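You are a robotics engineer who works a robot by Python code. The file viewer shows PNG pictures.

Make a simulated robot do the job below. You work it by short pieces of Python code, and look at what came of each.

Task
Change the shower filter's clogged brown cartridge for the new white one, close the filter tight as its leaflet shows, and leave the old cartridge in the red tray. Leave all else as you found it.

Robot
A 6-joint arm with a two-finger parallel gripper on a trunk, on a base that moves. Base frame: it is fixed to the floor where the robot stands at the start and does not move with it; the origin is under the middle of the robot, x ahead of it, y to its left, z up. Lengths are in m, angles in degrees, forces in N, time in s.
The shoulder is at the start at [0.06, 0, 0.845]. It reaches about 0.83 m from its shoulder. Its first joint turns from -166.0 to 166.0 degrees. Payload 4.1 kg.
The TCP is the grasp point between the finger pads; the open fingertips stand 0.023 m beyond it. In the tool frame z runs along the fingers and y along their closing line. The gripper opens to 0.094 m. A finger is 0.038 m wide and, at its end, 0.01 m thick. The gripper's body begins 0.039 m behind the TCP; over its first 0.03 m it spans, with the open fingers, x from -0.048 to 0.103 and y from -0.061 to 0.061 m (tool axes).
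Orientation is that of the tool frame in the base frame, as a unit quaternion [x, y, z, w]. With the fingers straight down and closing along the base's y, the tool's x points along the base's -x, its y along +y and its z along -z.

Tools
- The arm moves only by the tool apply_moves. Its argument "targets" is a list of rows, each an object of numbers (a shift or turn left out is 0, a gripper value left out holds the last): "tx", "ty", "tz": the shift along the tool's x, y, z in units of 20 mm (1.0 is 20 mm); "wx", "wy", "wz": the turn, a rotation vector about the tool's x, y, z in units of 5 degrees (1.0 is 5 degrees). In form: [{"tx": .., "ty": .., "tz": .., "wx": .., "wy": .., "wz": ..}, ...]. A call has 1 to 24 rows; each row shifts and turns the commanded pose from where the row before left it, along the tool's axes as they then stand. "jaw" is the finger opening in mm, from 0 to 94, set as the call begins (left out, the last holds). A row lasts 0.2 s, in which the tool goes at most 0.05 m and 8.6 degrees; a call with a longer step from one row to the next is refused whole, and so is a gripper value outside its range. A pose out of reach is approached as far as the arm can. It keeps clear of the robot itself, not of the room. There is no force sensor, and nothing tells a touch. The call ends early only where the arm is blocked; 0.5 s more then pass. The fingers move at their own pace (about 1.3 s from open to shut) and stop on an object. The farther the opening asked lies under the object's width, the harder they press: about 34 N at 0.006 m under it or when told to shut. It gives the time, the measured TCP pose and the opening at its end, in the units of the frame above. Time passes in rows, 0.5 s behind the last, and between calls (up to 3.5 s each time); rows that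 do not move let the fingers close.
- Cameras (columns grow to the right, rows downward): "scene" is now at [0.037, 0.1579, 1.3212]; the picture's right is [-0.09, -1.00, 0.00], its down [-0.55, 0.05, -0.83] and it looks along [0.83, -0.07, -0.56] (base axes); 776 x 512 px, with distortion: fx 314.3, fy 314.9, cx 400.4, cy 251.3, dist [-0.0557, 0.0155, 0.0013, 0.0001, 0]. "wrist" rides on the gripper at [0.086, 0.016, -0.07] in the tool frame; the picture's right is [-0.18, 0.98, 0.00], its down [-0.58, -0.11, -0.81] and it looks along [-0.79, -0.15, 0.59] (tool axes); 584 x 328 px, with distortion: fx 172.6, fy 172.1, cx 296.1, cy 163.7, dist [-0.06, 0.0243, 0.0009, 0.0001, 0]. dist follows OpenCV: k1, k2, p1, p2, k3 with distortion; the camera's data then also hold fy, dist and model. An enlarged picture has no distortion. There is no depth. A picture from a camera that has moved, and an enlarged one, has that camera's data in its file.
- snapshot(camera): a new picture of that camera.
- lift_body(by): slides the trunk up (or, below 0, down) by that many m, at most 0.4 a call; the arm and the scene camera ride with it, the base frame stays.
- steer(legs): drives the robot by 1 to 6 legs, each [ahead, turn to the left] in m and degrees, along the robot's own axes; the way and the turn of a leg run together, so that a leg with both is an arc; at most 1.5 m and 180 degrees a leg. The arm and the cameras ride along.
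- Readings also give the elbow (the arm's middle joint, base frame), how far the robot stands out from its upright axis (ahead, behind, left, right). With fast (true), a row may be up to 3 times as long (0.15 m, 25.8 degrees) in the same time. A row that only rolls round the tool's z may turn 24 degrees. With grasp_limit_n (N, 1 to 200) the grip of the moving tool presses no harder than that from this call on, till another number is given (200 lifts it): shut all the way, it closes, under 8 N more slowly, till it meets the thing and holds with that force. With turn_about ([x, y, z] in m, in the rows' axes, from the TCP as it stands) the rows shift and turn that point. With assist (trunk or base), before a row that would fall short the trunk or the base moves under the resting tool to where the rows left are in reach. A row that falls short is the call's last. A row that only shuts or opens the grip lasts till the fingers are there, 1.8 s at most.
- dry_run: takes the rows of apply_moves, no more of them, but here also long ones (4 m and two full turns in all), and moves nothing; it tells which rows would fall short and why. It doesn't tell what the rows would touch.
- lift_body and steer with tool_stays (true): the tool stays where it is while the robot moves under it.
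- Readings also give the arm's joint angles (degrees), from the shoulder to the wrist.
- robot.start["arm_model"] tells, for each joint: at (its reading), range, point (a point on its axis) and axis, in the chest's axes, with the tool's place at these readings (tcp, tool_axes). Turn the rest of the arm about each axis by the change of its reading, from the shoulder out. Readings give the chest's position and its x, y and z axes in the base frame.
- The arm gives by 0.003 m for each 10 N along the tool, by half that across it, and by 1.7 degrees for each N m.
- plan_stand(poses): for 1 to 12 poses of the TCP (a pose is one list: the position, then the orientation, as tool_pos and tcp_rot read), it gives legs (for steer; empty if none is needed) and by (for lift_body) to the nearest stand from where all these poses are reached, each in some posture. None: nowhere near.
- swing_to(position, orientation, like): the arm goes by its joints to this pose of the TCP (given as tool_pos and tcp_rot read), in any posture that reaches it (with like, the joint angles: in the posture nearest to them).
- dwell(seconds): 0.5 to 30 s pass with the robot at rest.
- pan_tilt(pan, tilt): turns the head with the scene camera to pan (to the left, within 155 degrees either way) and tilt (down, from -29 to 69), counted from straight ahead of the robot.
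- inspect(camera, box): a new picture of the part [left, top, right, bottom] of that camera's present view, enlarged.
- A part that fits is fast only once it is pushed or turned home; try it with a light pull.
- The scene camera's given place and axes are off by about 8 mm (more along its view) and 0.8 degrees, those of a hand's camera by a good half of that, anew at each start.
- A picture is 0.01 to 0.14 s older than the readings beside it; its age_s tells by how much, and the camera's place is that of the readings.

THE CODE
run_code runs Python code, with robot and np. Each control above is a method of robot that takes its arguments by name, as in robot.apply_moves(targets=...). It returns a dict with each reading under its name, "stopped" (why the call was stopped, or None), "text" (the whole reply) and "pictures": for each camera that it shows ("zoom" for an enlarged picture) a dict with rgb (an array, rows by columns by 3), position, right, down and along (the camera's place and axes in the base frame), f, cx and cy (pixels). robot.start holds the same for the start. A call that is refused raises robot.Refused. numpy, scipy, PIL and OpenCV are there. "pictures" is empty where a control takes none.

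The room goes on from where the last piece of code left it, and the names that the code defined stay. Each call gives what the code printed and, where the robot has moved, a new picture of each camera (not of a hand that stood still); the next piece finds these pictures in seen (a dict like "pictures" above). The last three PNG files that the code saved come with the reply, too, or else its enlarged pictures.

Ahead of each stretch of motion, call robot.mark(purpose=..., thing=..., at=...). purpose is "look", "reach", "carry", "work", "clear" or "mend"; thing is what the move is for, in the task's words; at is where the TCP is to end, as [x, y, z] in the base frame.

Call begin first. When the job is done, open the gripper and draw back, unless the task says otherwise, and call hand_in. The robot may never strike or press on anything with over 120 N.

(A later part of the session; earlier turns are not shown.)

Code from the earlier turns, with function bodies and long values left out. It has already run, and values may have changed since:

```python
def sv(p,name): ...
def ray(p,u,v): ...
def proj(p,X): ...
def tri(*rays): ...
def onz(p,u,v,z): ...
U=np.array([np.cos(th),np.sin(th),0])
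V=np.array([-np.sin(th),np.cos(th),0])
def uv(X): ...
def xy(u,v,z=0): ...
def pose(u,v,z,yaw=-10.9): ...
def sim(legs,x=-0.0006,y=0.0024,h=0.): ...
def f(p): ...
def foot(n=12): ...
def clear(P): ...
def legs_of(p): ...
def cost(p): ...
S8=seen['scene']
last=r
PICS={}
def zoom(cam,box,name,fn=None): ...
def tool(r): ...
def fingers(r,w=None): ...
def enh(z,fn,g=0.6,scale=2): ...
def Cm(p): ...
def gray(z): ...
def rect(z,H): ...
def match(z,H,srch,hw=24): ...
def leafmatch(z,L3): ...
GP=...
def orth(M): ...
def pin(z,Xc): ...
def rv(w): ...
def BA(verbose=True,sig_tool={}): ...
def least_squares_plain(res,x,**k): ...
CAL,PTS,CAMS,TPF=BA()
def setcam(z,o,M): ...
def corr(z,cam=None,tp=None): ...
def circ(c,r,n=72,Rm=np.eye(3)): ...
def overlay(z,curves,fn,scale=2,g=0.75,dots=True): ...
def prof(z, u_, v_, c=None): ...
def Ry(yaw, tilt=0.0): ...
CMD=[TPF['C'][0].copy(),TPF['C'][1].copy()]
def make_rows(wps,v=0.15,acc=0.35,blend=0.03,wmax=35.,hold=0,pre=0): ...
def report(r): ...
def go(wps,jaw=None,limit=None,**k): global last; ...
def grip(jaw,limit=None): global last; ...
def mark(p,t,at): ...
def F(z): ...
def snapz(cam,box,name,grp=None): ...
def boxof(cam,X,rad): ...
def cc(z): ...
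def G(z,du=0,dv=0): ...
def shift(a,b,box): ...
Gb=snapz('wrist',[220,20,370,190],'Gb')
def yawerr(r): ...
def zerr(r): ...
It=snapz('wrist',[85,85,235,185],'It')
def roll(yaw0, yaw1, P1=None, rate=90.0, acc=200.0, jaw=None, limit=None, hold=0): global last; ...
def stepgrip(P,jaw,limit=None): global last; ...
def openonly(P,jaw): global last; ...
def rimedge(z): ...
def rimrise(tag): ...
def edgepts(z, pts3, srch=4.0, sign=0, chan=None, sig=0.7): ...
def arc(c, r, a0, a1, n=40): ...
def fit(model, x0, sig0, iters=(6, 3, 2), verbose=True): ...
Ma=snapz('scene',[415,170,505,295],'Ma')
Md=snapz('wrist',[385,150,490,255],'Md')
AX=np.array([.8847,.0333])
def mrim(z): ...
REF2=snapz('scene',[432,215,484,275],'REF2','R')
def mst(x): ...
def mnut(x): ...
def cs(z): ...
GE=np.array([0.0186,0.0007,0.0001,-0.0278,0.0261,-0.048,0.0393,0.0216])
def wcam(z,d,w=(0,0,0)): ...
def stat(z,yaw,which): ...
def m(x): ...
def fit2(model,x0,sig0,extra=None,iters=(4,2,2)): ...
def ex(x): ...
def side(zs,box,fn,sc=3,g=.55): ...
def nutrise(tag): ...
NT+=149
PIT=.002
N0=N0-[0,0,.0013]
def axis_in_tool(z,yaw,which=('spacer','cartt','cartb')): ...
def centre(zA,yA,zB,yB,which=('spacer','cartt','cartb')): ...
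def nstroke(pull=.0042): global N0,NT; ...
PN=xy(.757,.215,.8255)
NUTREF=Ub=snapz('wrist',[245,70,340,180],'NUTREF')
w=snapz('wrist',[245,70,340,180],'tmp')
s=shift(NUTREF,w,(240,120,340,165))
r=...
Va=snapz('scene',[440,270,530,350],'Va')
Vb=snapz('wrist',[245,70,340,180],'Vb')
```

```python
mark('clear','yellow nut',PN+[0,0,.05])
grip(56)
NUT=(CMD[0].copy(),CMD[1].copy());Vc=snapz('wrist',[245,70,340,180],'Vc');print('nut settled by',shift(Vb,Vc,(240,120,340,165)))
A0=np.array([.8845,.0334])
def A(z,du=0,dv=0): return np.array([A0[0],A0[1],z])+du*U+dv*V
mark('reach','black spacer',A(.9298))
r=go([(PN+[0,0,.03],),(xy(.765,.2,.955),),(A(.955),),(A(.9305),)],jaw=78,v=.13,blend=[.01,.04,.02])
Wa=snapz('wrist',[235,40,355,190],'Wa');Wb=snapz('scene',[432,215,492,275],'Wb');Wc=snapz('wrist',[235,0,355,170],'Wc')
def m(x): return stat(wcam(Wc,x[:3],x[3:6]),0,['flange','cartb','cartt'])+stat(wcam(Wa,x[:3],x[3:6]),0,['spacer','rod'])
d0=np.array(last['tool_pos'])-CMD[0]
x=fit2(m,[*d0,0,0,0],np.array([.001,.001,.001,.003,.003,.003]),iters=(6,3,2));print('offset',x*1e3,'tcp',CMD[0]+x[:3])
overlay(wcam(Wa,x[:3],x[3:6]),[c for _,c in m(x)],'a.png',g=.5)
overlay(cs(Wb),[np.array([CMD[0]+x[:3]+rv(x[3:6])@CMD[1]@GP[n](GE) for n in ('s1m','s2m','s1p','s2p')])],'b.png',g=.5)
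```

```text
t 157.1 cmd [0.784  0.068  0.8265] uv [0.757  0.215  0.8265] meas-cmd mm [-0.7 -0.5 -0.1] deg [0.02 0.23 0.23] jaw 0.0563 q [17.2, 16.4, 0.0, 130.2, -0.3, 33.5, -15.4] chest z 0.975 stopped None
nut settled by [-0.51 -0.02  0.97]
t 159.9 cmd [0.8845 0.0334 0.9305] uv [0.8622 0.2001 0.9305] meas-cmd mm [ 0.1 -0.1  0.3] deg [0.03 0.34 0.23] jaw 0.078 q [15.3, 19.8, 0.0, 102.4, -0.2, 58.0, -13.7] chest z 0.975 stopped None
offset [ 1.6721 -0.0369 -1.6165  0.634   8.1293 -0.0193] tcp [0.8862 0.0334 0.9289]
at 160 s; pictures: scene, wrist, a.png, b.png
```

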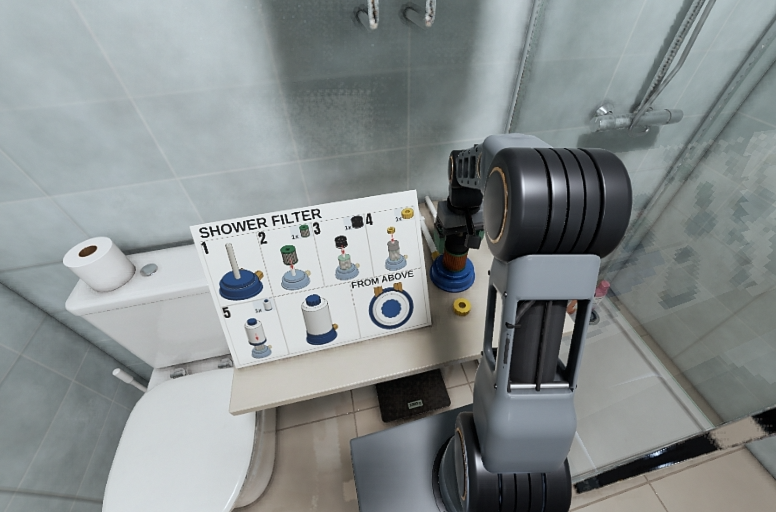

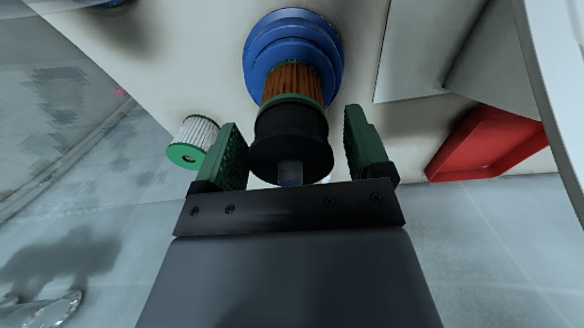

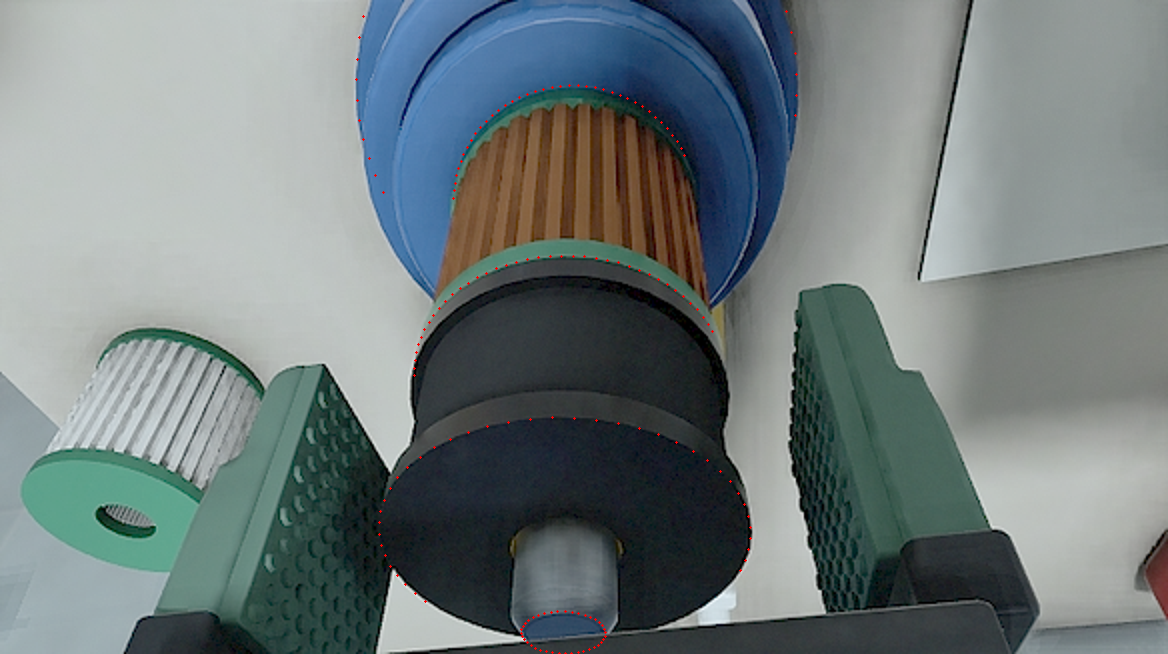

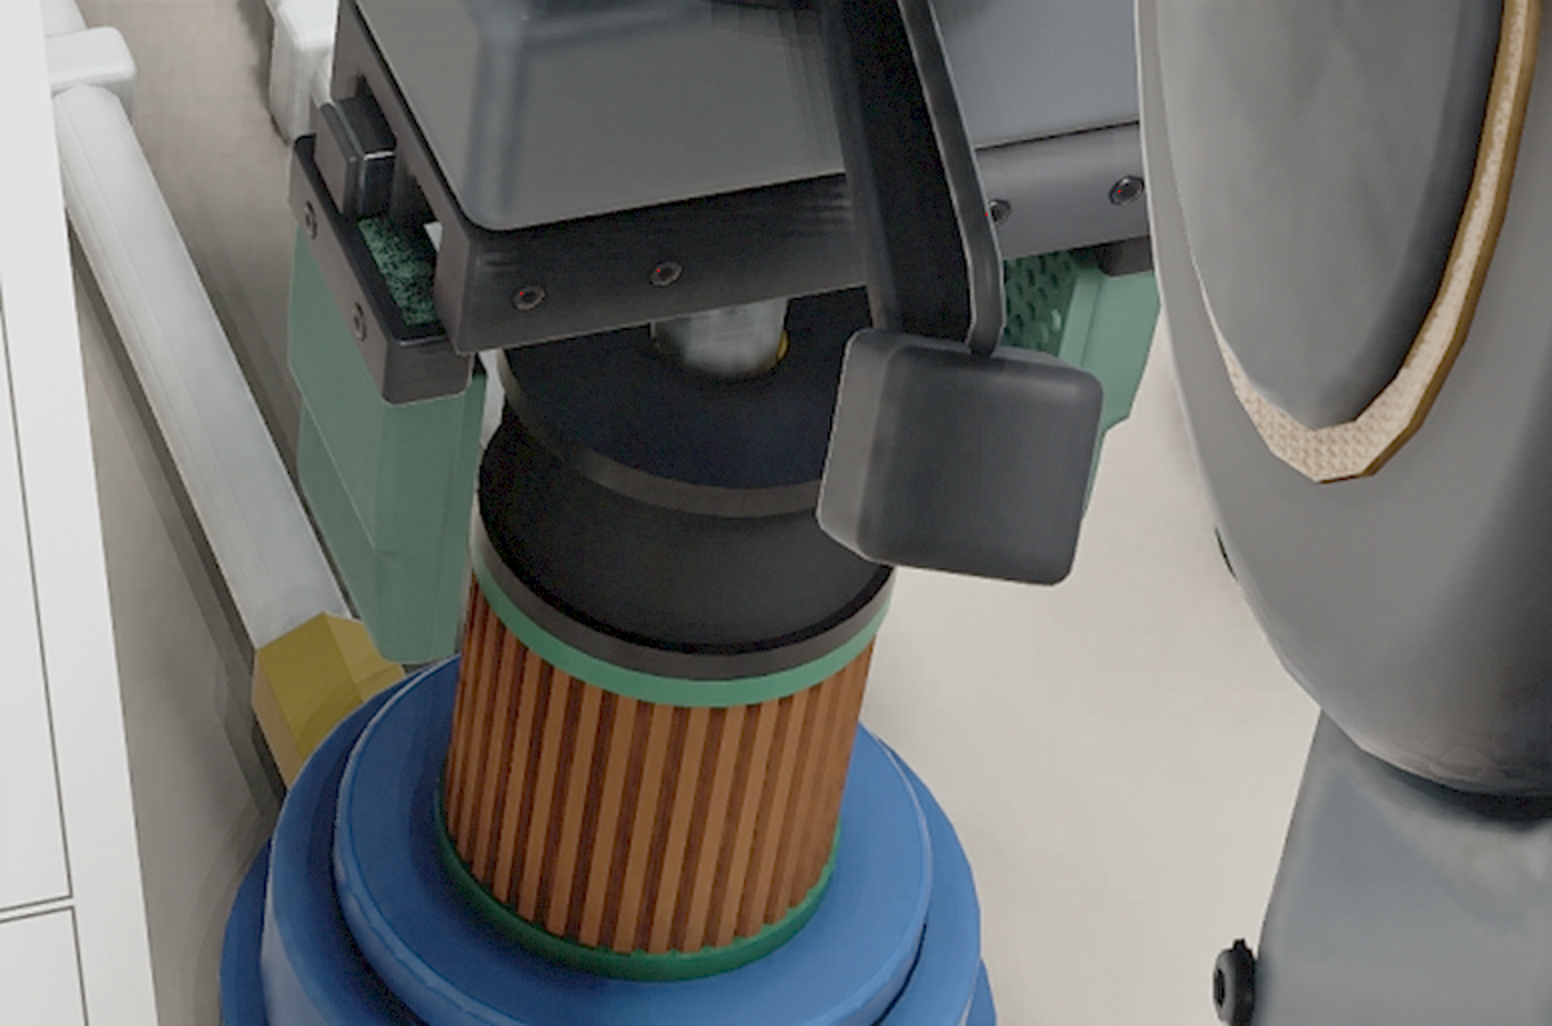

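```python
grip(0)
SPREF=snapz('wrist',[235,40,355,190],'SPREF');SPCMD=CMD[0].copy()
PS=xy(.686,.218,.8275)
mark('carry','black spacer',PS)
r=go([(CMD[0]+[0,0,.006],)],v=.02)
w=snapz('wrist',[235,40,355,190],'tmp');print('in hand',shift(SPREF,w,(230,180,350,225)))
z=snapz('scene',[432,215,492,275],'tmp2');enh(z,'b.png',.5);side([SPREF,w],(140,0,440,327),'a.png',2.5)
```

```text
t 161.4 cmd [0.8845 0.0334 0.9305] uv [0.8622 0.2001 0.9305] meas-cmd mm [ 0.  -1.8  0.4] deg [0.03 0.34 0.23] jaw 0.0572 q [15.4, 19.7, 0.0, 102.5, -0.2, 57.9, -13.8] chest z 0.975 stopped None
t 162.2 cmd [0.8845 0.0334 0.9365] uv [0.8622 0.2001 0.9365] meas-cmd mm [-1.5  0.1  0. ] deg [0.03 0.34 0.23] jaw 0.0572 q [15.4, 19.2, 0.0, 102.2, -0.2, 58.7, -13.8] chest z 0.975 stopped None
in hand [0.01 0.02 0.95]
at 162 s; pictures: scene, wrist, b.png, a.png
```

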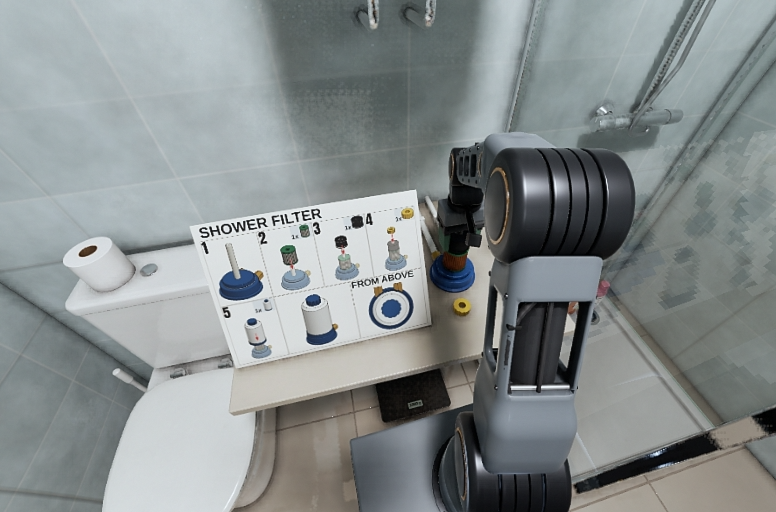

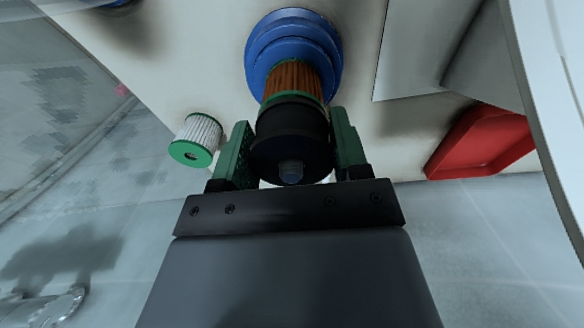

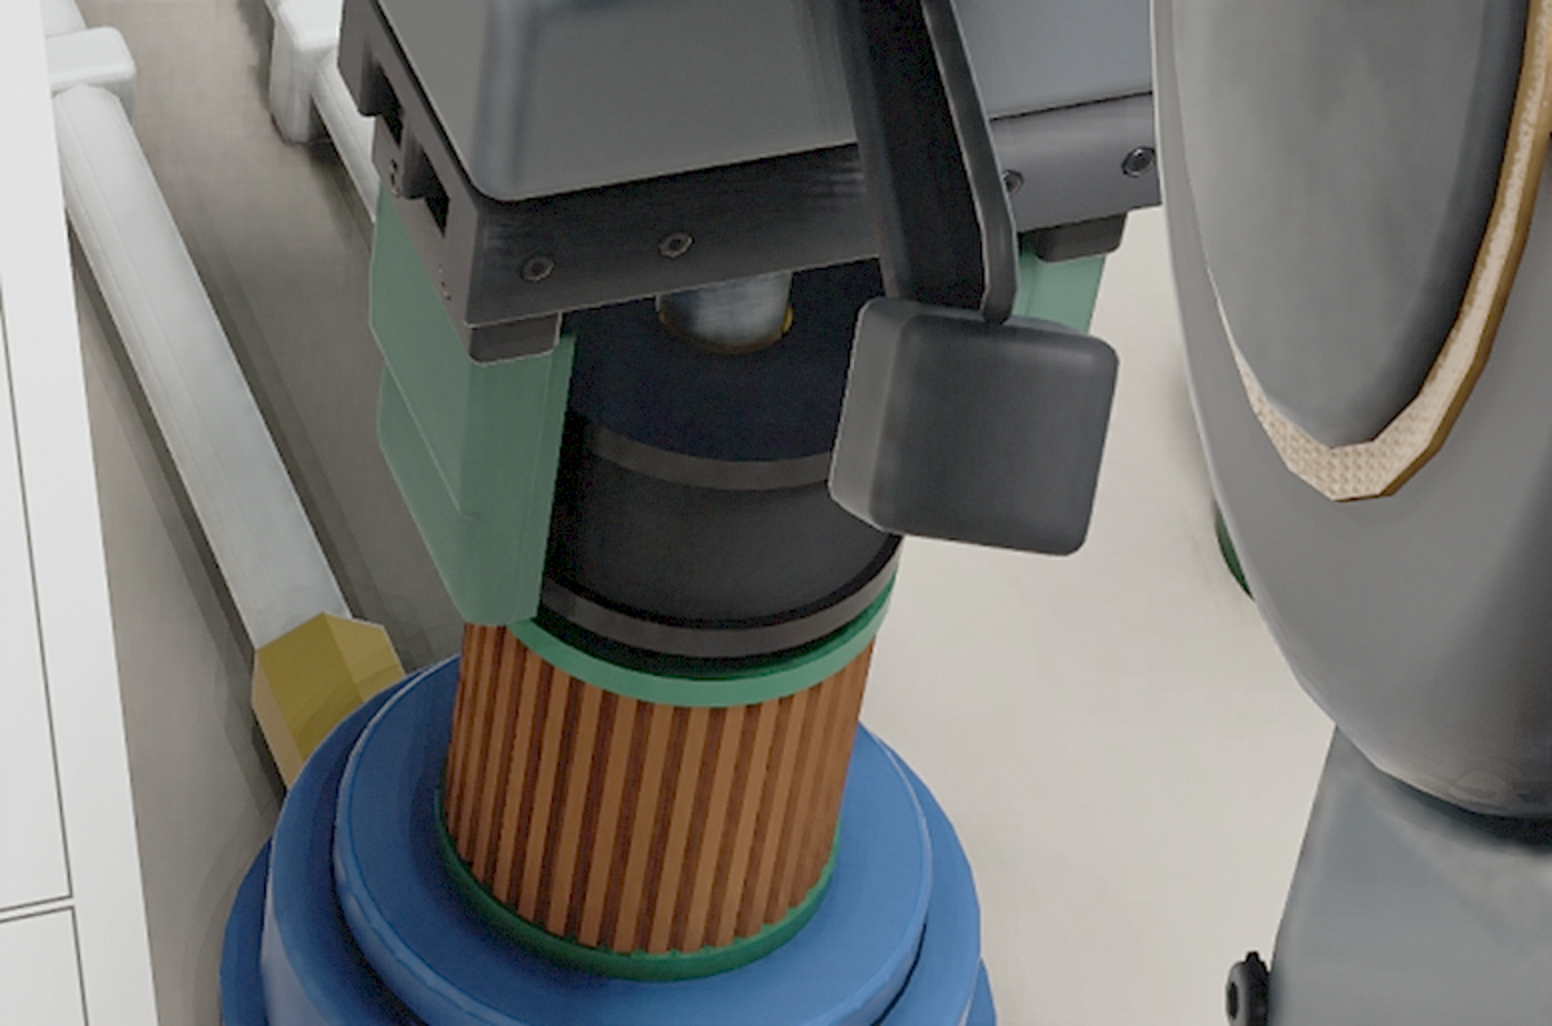

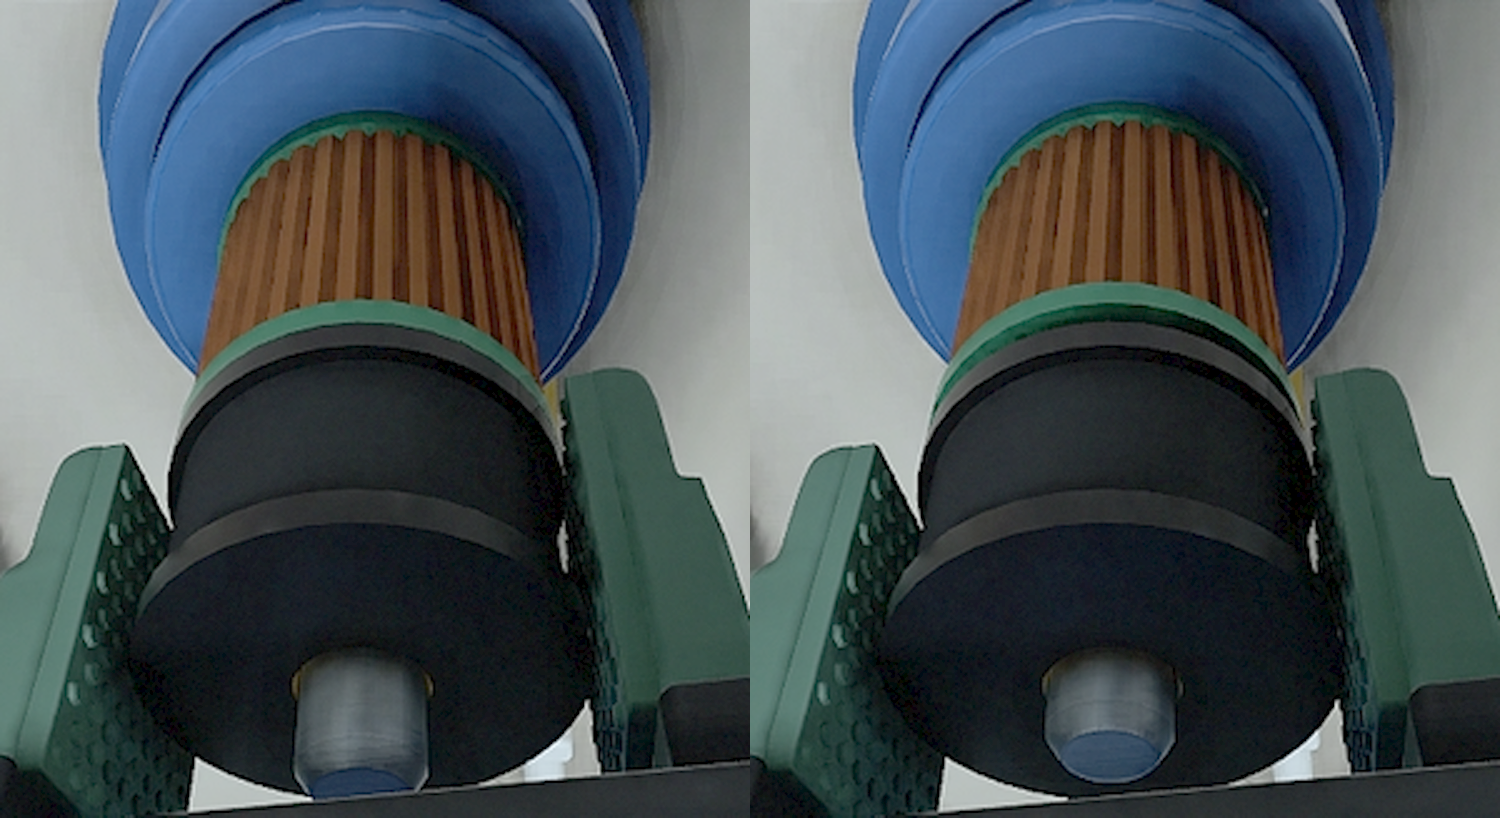

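```python
wps=[(A(1.01),),(PS+[0,0,.15],),(PS+[0,0,.008],)]
rows,_=make_rows(wps,v=.12,blend=[.015,.05]);print(len(rows),robot.dry_run(targets=rows)['text'])
r=go(wps,v=.12,blend=[.015,.05])
if not r['stopped']:
    dz=r['tool_pos'][2]-CMD[0][2]
    r=go([(PS-[0,0,.0003+np.clip(dz*.6,-.0015,.0015)],)],v=.02)
w=snapz('wrist',[235,40,355,190],'tmp');print('in hand',shift(SPREF,w,(230,180,350,225)));enh(w,'a.png',.6)
z=snapz('scene',[415,190,545,360],'tmp2');enh(z,'b.png',.7)
```

```text
19 every row is in reach
t 166.4 cmd [0.7148 0.0843 0.8355] uv [0.686  0.218  0.8355] meas-cmd mm [-0.5 -3.   0.7] deg [0.03 0.34 0.23] jaw 0.0572 q [20.9, 5.6, 0.0, 143.1, -0.3, 31.4, -19.2] chest z 0.975 stopped None
t 167.3 cmd [0.7148 0.0843 0.8268] uv [0.686  0.218  0.8268] meas-cmd mm [-0.5 -3.3 -0.2] deg [0.02 0.23 0.23] jaw 0.0572 q [20.9, 7.3, 0.0, 143.5, -0.3, 29.3, -19.1] chest z 0.9751 stopped None
in hand [-0.16  0.01  0.77]
at 167 s; pictures: scene, wrist, a.png, b.png
```

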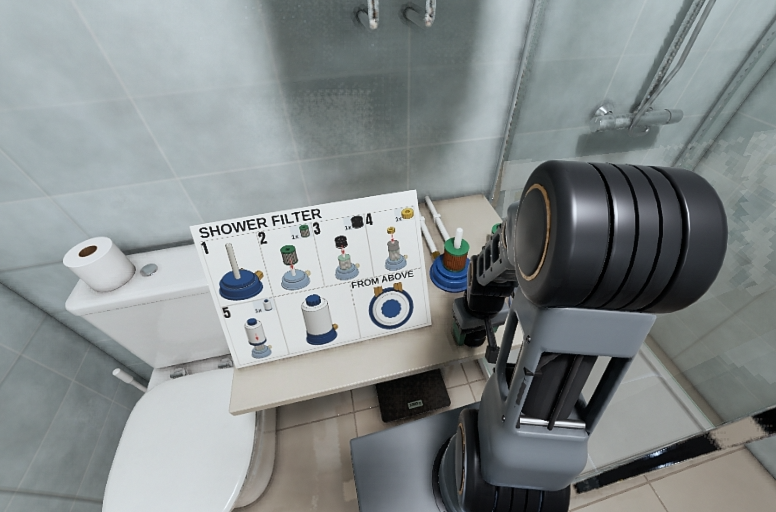

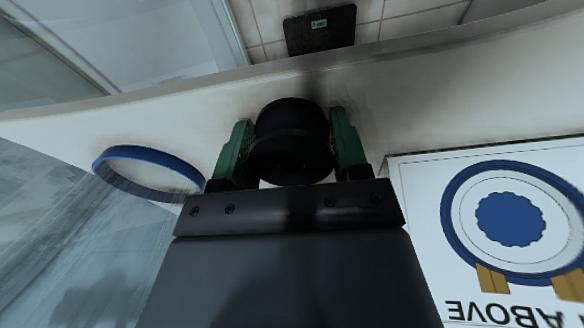

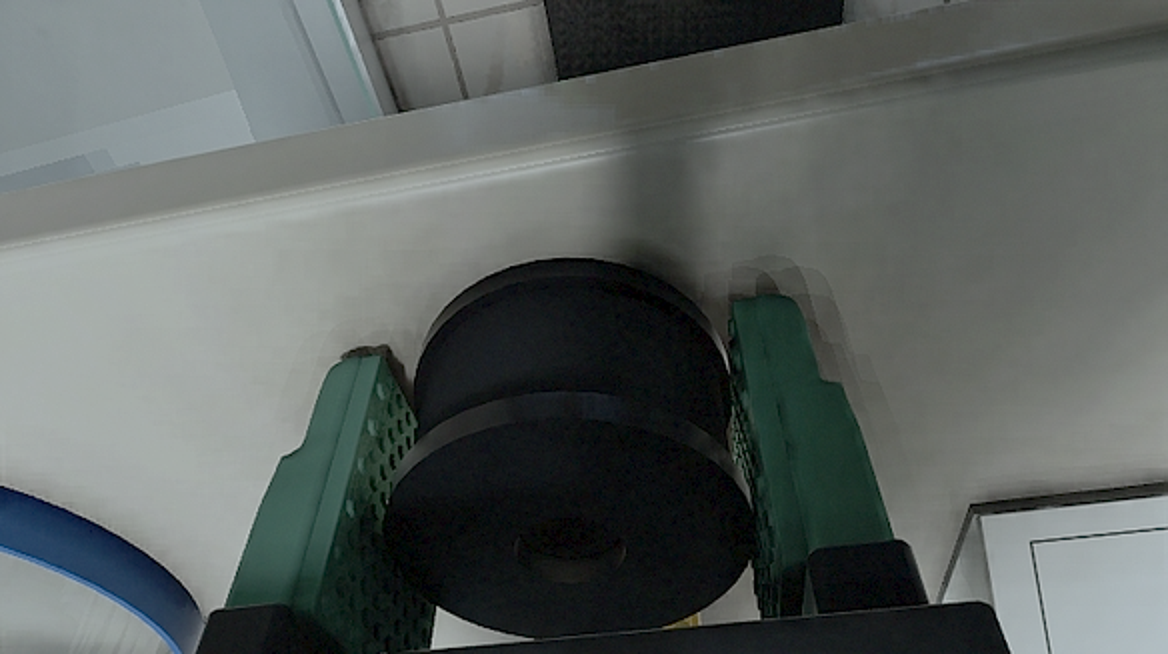

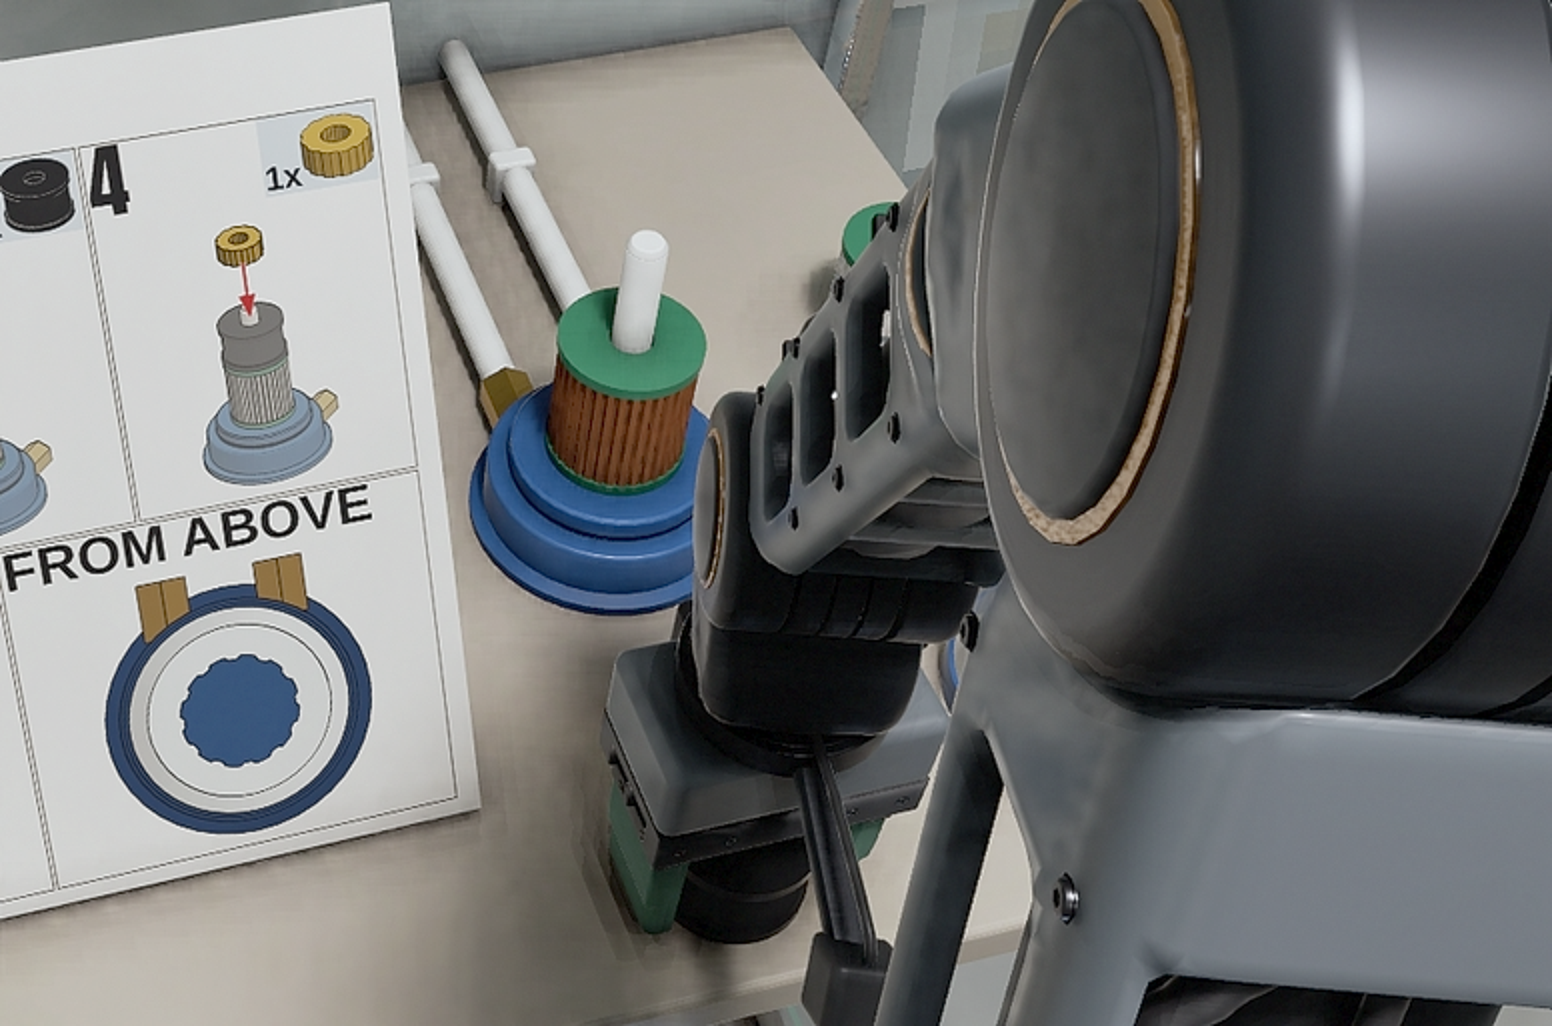

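```python
zi=wcam(It,np.array([-.0015,.0015,-.003]));zg=wcam(Gb,np.array([.0005,0,-.002]));zm=wcam(Md,np.zeros(3))
print('wall/right',uv(tri(ray(zi,81,85),ray(zg,429,301))[0]),'front/right',uv(tri(ray(zi,425,187),ray(zg,503,212))[0]),'wall/left',uv(tri(ray(zi,143,210),ray(zg,510,308))[0]))
for z in (.825,.83): print(z,[uv(onz(zi,a/2,b/2,z)).round(3) for a,b in [(155,165),(858,365),(828,560),(278,430)]])
print('foot',[uv(onz(zi,a/2,b/2,.80)).round(3) for a,b in [(235,98),(885,295)]])
print('wall',[uv(onz(zi,a/2,b/2,.80)).round(3) for a,b in [(0,50),(278,548)]])
AM=robot.start['arm_model']
def fk(q,chest,axes):
    Rm=np.eye(3);t=np.zeros(3);pts=[];rots=[]
    for j in range(7):
        p=Rm@np.array(AM['point'][j])+t;pts.append(p);a=np.array(AM['axis'][j],float)
        if np.linalg.norm(a)>.5:
            Rj=rv(Rm@a/np.linalg.norm(a)*np.radians(q[j]-AM['at'][j]));t=Rj@(t-p)+p;Rm=Rj@Rm
        rots.append((Rm.copy(),t.copy()))
    pts.append(Rm@np.array(AM['tcp'])+t);Ax=np.array(axes).T
    return np.array(pts)@Ax.T+chest,rots,Ax
pts,_,_=fk(last['joint angles'],np.array(last['chest position']),last['chest axes']);print(np.array([uv(p) for p in pts]))
print(last['robot x, y, heading'],last['stands out'],uv([*last['robot x, y, heading'][:2],0]))
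Xa=snapz('scene',[330,380,600,512],'Xa');enh(Xa,'a.png',.7)
sc=cs(S8)
for z in (.79,.814): print('plate',z,uv(onz(sc,352,440,z)),uv(onz(sc,480,402,z)))
# forearm section from the start pictures
enh(PICS['Za'],'b.png',.7)
```

```text
wall/right [1.1156 0.4375 0.8326] front/right [0.951  0.4286 0.8334] wall/left [1.1268 0.5771 0.8202]
0.825 [array([1.124, 0.447, 0.825]), array([0.952, 0.437, 0.825]), array([0.951, 0.566, 0.825]), array([1.124, 0.572, 0.825])]
0.83 [array([1.119, 0.441, 0.83 ]), array([0.951, 0.43 , 0.83 ]), array([0.95 , 0.557, 0.83 ]), array([1.12 , 0.563, 0.83 ])]
foot [array([1.119, 0.44 , 0.8  ]), array([0.952, 0.428, 0.8  ])]
wall [array([1.169, 0.452, 0.8  ]), array([1.167, 0.72 , 0.8  ])]
[[0.43   0.3043 0.8143]
 [0.4299 0.3042 0.9752]
 [0.4412 0.3004 1.0681]
 [0.5013 0.2794 1.2803]
 [0.5808 0.2519 1.2038]
 [0.6864 0.2152 1.0039]
 [0.6862 0.2151 0.9339]
 [0.686  0.2149 0.8269]]
[0.4214, 0.2261, -9.2] [0.368, 0.263, 0.274, 0.268] [0.371  0.3017 0.    ]
plate 0.79 [0.5465 0.5008 0.79  ] [0.5541 0.2517 0.79  ]
plate 0.814 [0.5404 0.4987 0.814 ] [0.5477 0.259  0.814 ]
at 167 s; pictures: a.png, b.png
```

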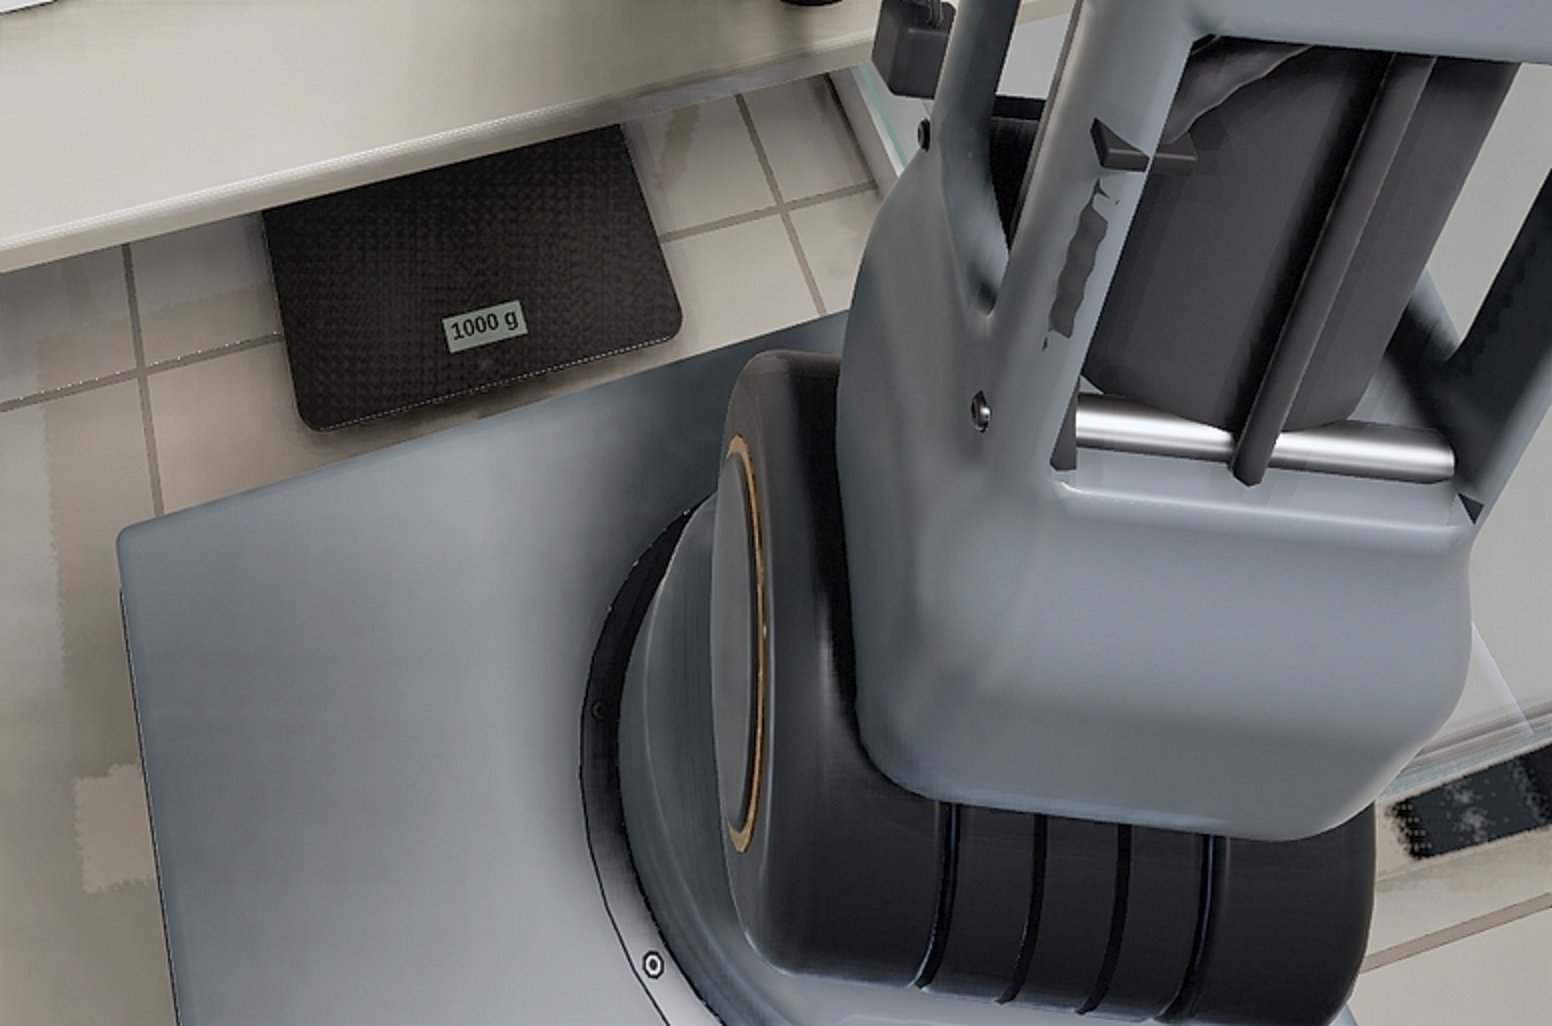

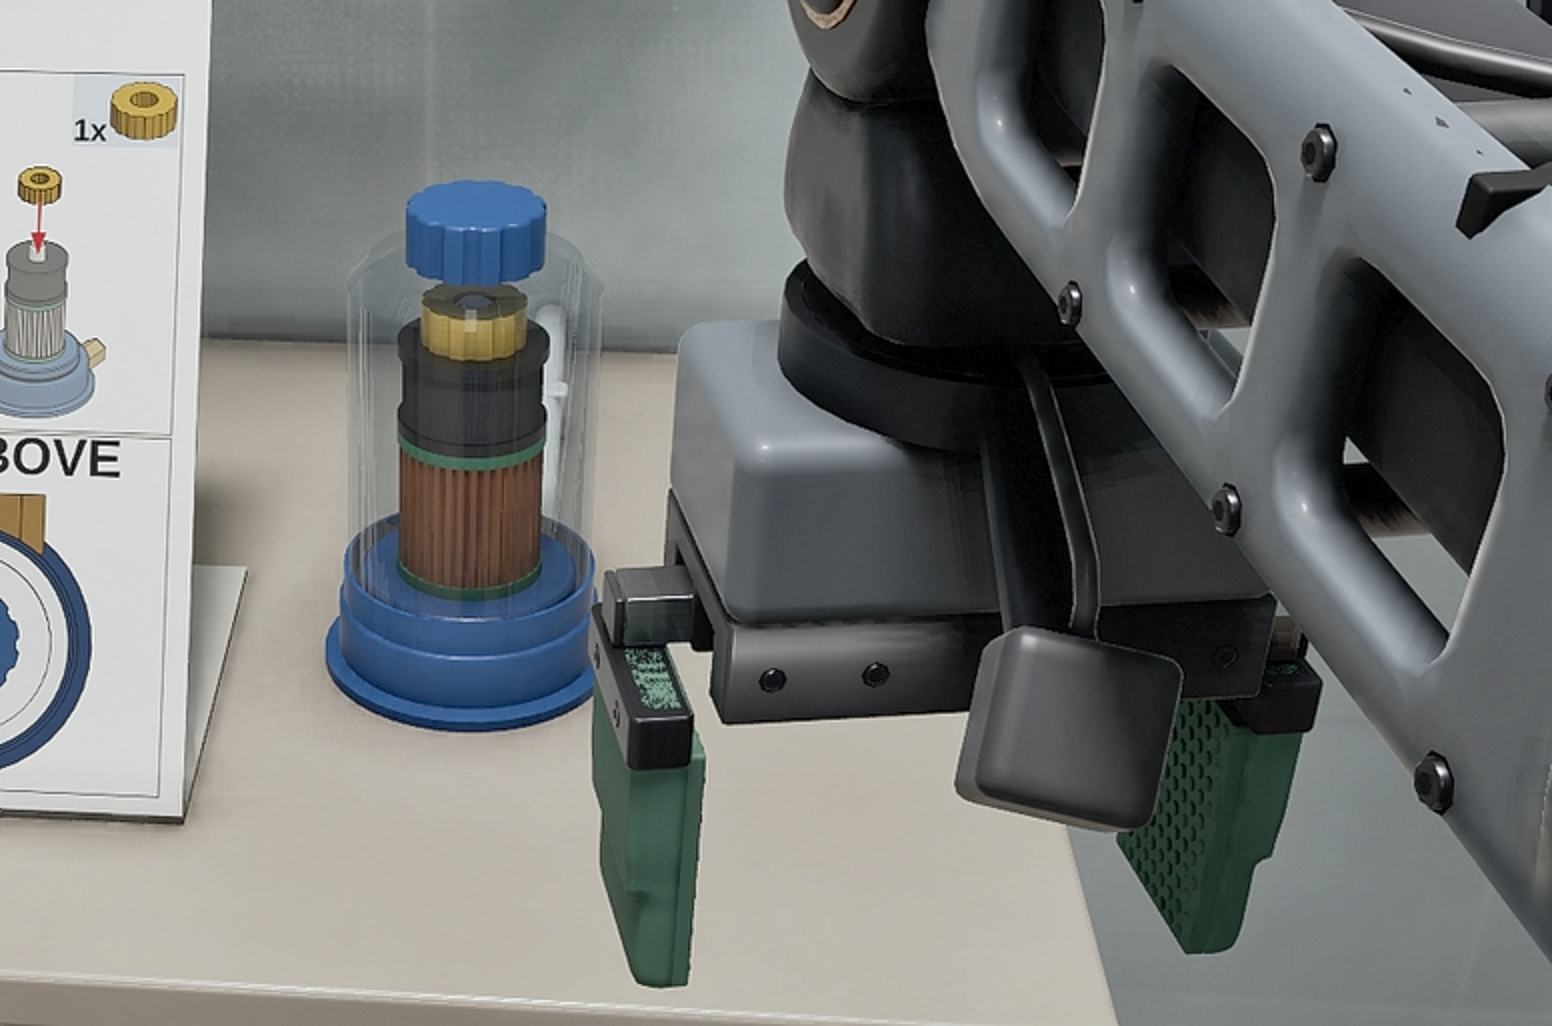

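```python
def link_ray(z,uvp,q,chest,axes,j=4):
    _,rots,Ax=fk(q,chest,axes);Rm,t=rots[j];o,d=ray(z,*uvp)
    o=Ax.T@(o-chest);d=Ax.T@d
    return Rm.T@(o-t),Rm.T@d
W_=np.array(AM['point'][5]);ax=np.array(AM['axis'][4]);ax/=np.linalg.norm(ax);ay=np.array(AM['axis'][5]);az=np.cross(ax,ay)
def loc(X): return np.array([(X-W_)@ax,(X-W_)@ay,(X-W_)@az])
st=(AM['at'],np.array(robot.start['chest position']),robot.start['chest axes']);now=(last['joint angles'],np.array(last['chest position']),last['chest axes'])
za=corr(PICS['Za']);zn=cs(PICS['tmp2'])
for a,b in [((1070,302),(795,518)),((1225,509),(838,477)),((1433,782),(893,427)),((1319,152),(838,287))]:
    X,e=tri(link_ray(za,np.array(a)/2,*st),link_ray(zn,np.array(b)/2,*now));print(loc(X),e[0])
for a in [(935,120),(1000,262),(1100,385),(1300,640),(1540,940)]:
    o,d=link_ray(za,np.array(a)/2,*st)
    for w in (.040,.047):
        t=(w-(o-W_)@ay)/(d@ay);print(a,w,loc(o+t*d),end=' ')
    print()
```

```text
[-0.0999  0.0315 -0.0203] 0.0005942526354928194
[-0.1469  0.0319 -0.0202] 0.0006212284240092902
[-0.1934  0.0319 -0.0202] 0.0007192499786234165
[-0.1477  0.0322  0.0218] 0.0007156080648686684
(935, 120) 0.04 [-0.0701  0.04   -0.0089] (935, 120) 0.047 [-0.0877  0.047  -0.0007] 
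(1000, 262) 0.04 [-0.098   0.04   -0.0151] (1000, 262) 0.047 [-0.1138  0.047  -0.0065] 
(1100, 385) 0.04 [-0.1302  0.04   -0.0137] (1100, 385) 0.047 [-0.144   0.047  -0.0052] 
(1300, 640) 0.04 [-0.1805  0.04   -0.0123] (1300, 640) 0.047 [-0.1912  0.047  -0.0039] 
(1540, 940) 0.04 [-0.2237  0.04   -0.0107] (1540, 940) 0.047 [-0.2318  0.047  -0.0024]
at 167 s; pictures: none, as the robot has not moved
```

```python
mark('clear','black spacer',CMD[0]+[0,0,.18])
grip(76)
SPACER=(CMD[0].copy(),CMD[1].copy());SPREL=snapz('wrist',[235,40,355,190],'SPREL');print('settled',shift(SPREF,SPREL,(230,180,350,225)))
c0=last['chest position'][2]
r=robot.lift_body(by=.18);last=r;print(r['stopped'],r['chest position'],c0,r['trunk travel left (down, up)'])
CMD[0]=CMD[0]+[0,0,.18];report(r)
mark('reach','old brown cartridge',A(.9195))
if not r['stopped'] and abs(r['tool_pos'][2]-CMD[0][2])<.006:
    r=go([(A(1.0),),(A(.9225),)],jaw=78,v=.14,blend=.04)
    Ya=snapz('wrist',[230,20,360,190],'Ya');Yb=snapz('scene',[410,235,500,325],'Yb');enh(Ya,'a.png',.6);enh(Yb,'b.png',.6)
```

```text
t 168.1 cmd [0.7148 0.0843 0.8268] uv [0.686  0.218  0.8268] meas-cmd mm [-0.6 -3.1 -0.3] deg [0.03 0.34 0.23] jaw 0.0762 q [20.8, 7.3, 0.0, 143.5, -0.3, 29.3, -19.0] chest z 0.975 stopped None
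settled [-0.99  0.66  0.73]
None [0.4218, 0.2273, 1.1527] 0.975 [-0.585, 0.005]
t 170.9 cmd [0.7148 0.0843 1.0068] uv [0.686  0.218  1.0068] meas-cmd mm [ 0.4 -0.9 -0.3] deg [0.03 0.34 0.23] jaw 0.0762 q [20.8, 7.0, 0.0, 143.6, -0.3, 29.6, -19.0] chest z 1.1527 stopped None
t 173.8 cmd [0.8845 0.0334 0.9225] uv [0.8622 0.2001 0.9225] meas-cmd mm [ 1.2 -1.6 -1.3] deg [0.03 0.34 0.23] jaw 0.0782 q [15.5, 41.7, 0.0, 105.7, -0.3, 32.7, -13.7] chest z 1.1527 stopped None
at 174 s; pictures: scene, wrist, a.png, b.png
```

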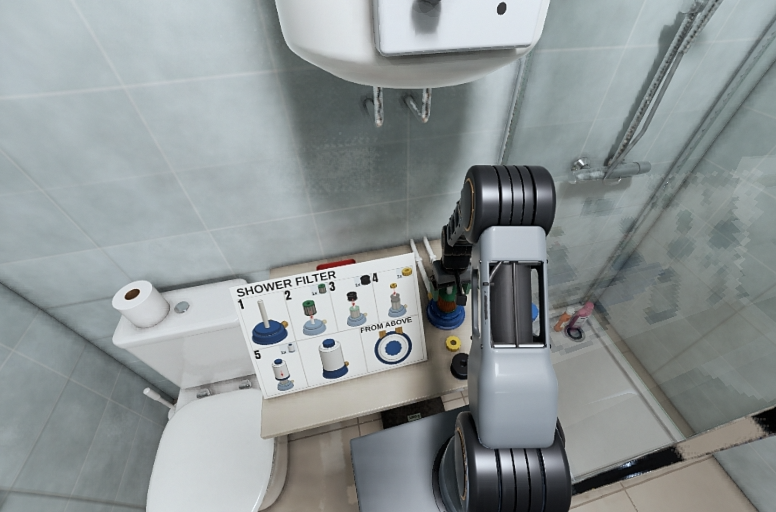

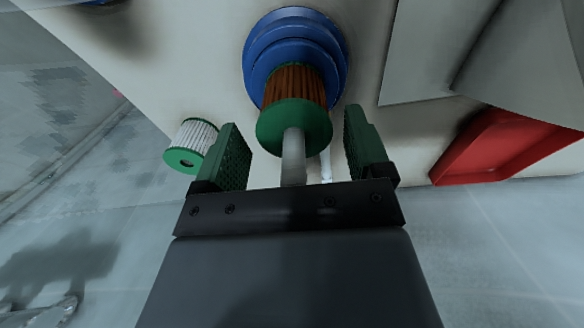

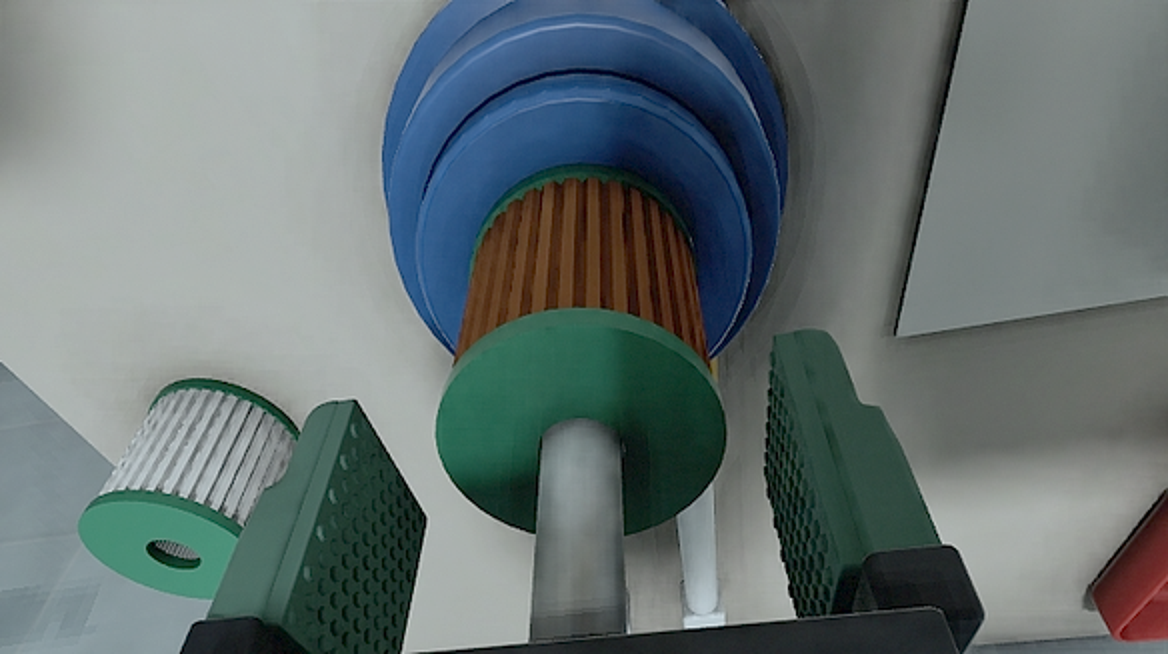

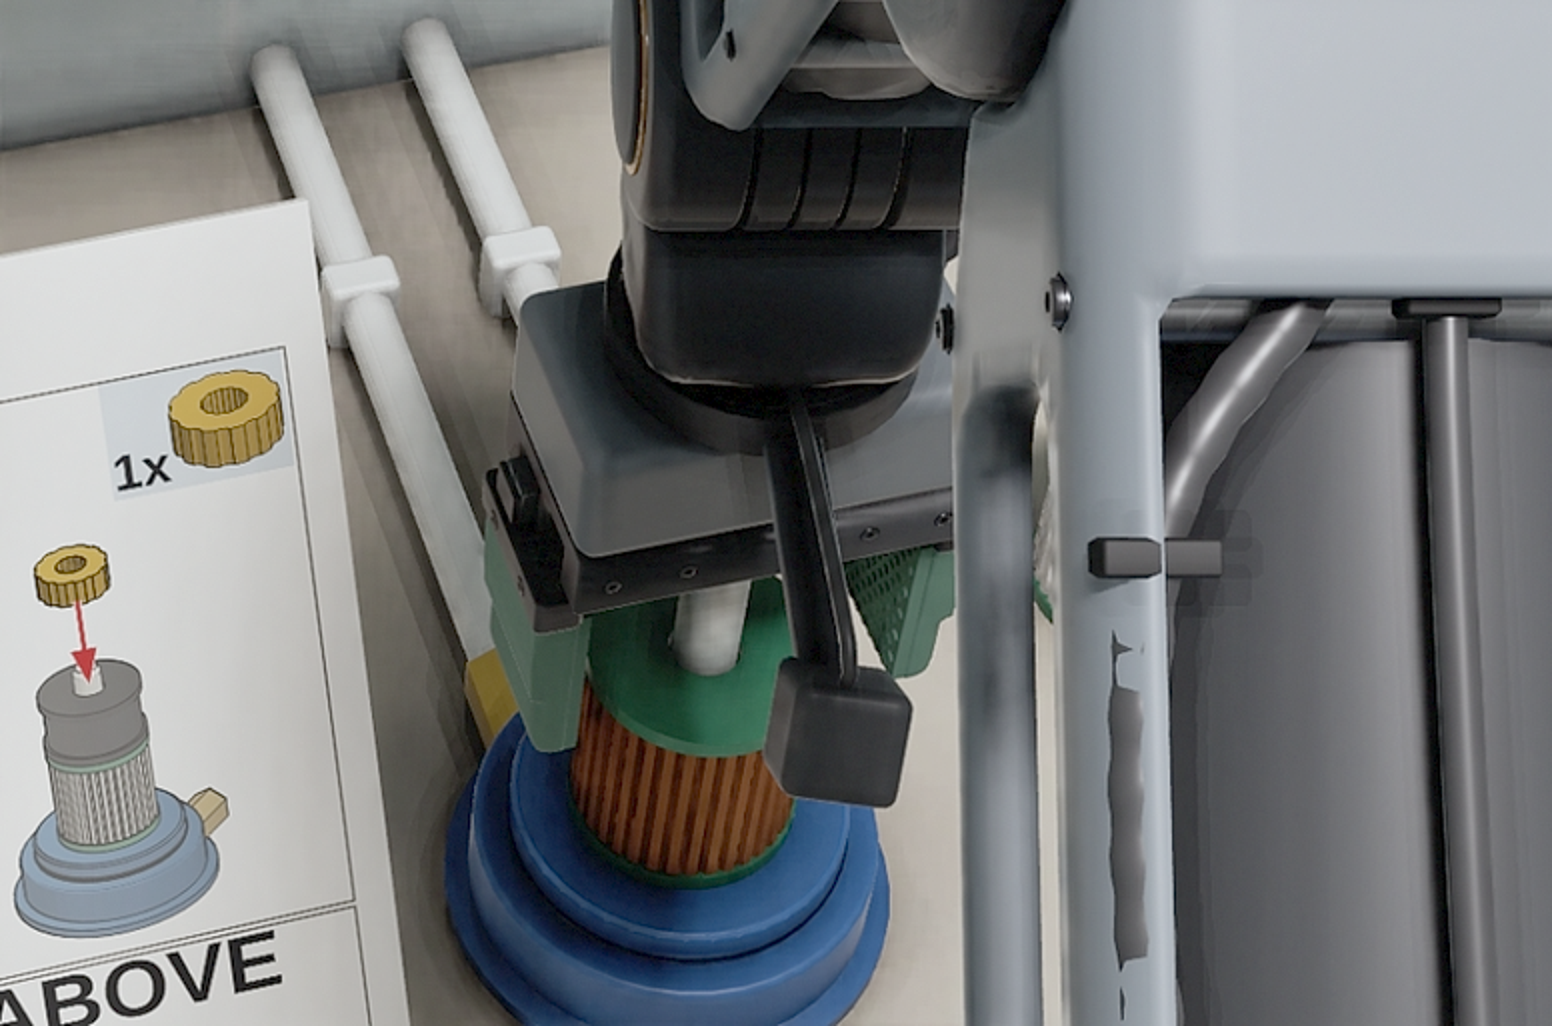

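```python
zt=cs(PICS['tmp2']);z2=cs(REF2);z8=cs(PICS['8a']);zM=cs(Ma);z5=corr(PICS['5a'])
def m(x):
    c=lambda h:[x[0],x[1],h]
    return [(zt,arc(c(x[2]),x[3],-120,-50,20)),(zt,arc(c(x[2]),x[3],10,70,20)),(zt,arc(c(x[2]-x[4]),x[3],90,230)),(z2,arc(c(x[2]-x[4]),x[3],80,225)),(z2,arc(c(x[2]),x[3],80,225)),(z2,arc(c(x[5]),x[3],75,230)),
            (z2,arc(c(x[6]),x[7],20,90,20)),(z2,arc(c(x[6]),x[7],225,290,20)),(z2,arc(c(x[6]),x[7],100,210))]
x=fit2(m,[*AX,.9032,.0286,.005,.8412,.939,.0286],np.array([.0003,.0003,.001,.001,.001,.001,.001,.001]),iters=(3,2,1.5));print(x)
CP=PTS['cart']
def m(x):
    c=lambda h:[x[0],x[1],h];o=[]
    for z,a in ((zM,143),(z5,180),(z8,143)):
        o+=[(z,arc(c(x[2]),x[3],a+100,a+260 if z is not z8 else a+200)),(z,arc(c(x[2]-.005),x[3],a-75,a+75)),(z,arc(c(x[4]),x[3],a-75,a+75)),(z,arc(c(x[2]),x[5],0,360))]
    return o
xn=fit2(m,[*CP,.0286,.8,.008],np.array([.002,.002,.002,.001,.0005,.001]),iters=(3,2,1.5));print(xn,uv(xn[:3]))
overlay(zM,[c for _,c in m(xn)[:4]],'a.png')
```

```text
[0.8848 0.0332 0.9035 0.0289 0.005  0.8415 0.9394 0.0289]
[ 0.9176 -0.1361  0.8618  0.0289  0.7999  0.0087] [0.9267 0.0399 0.8618]
at 174 s; pictures: a.png
```

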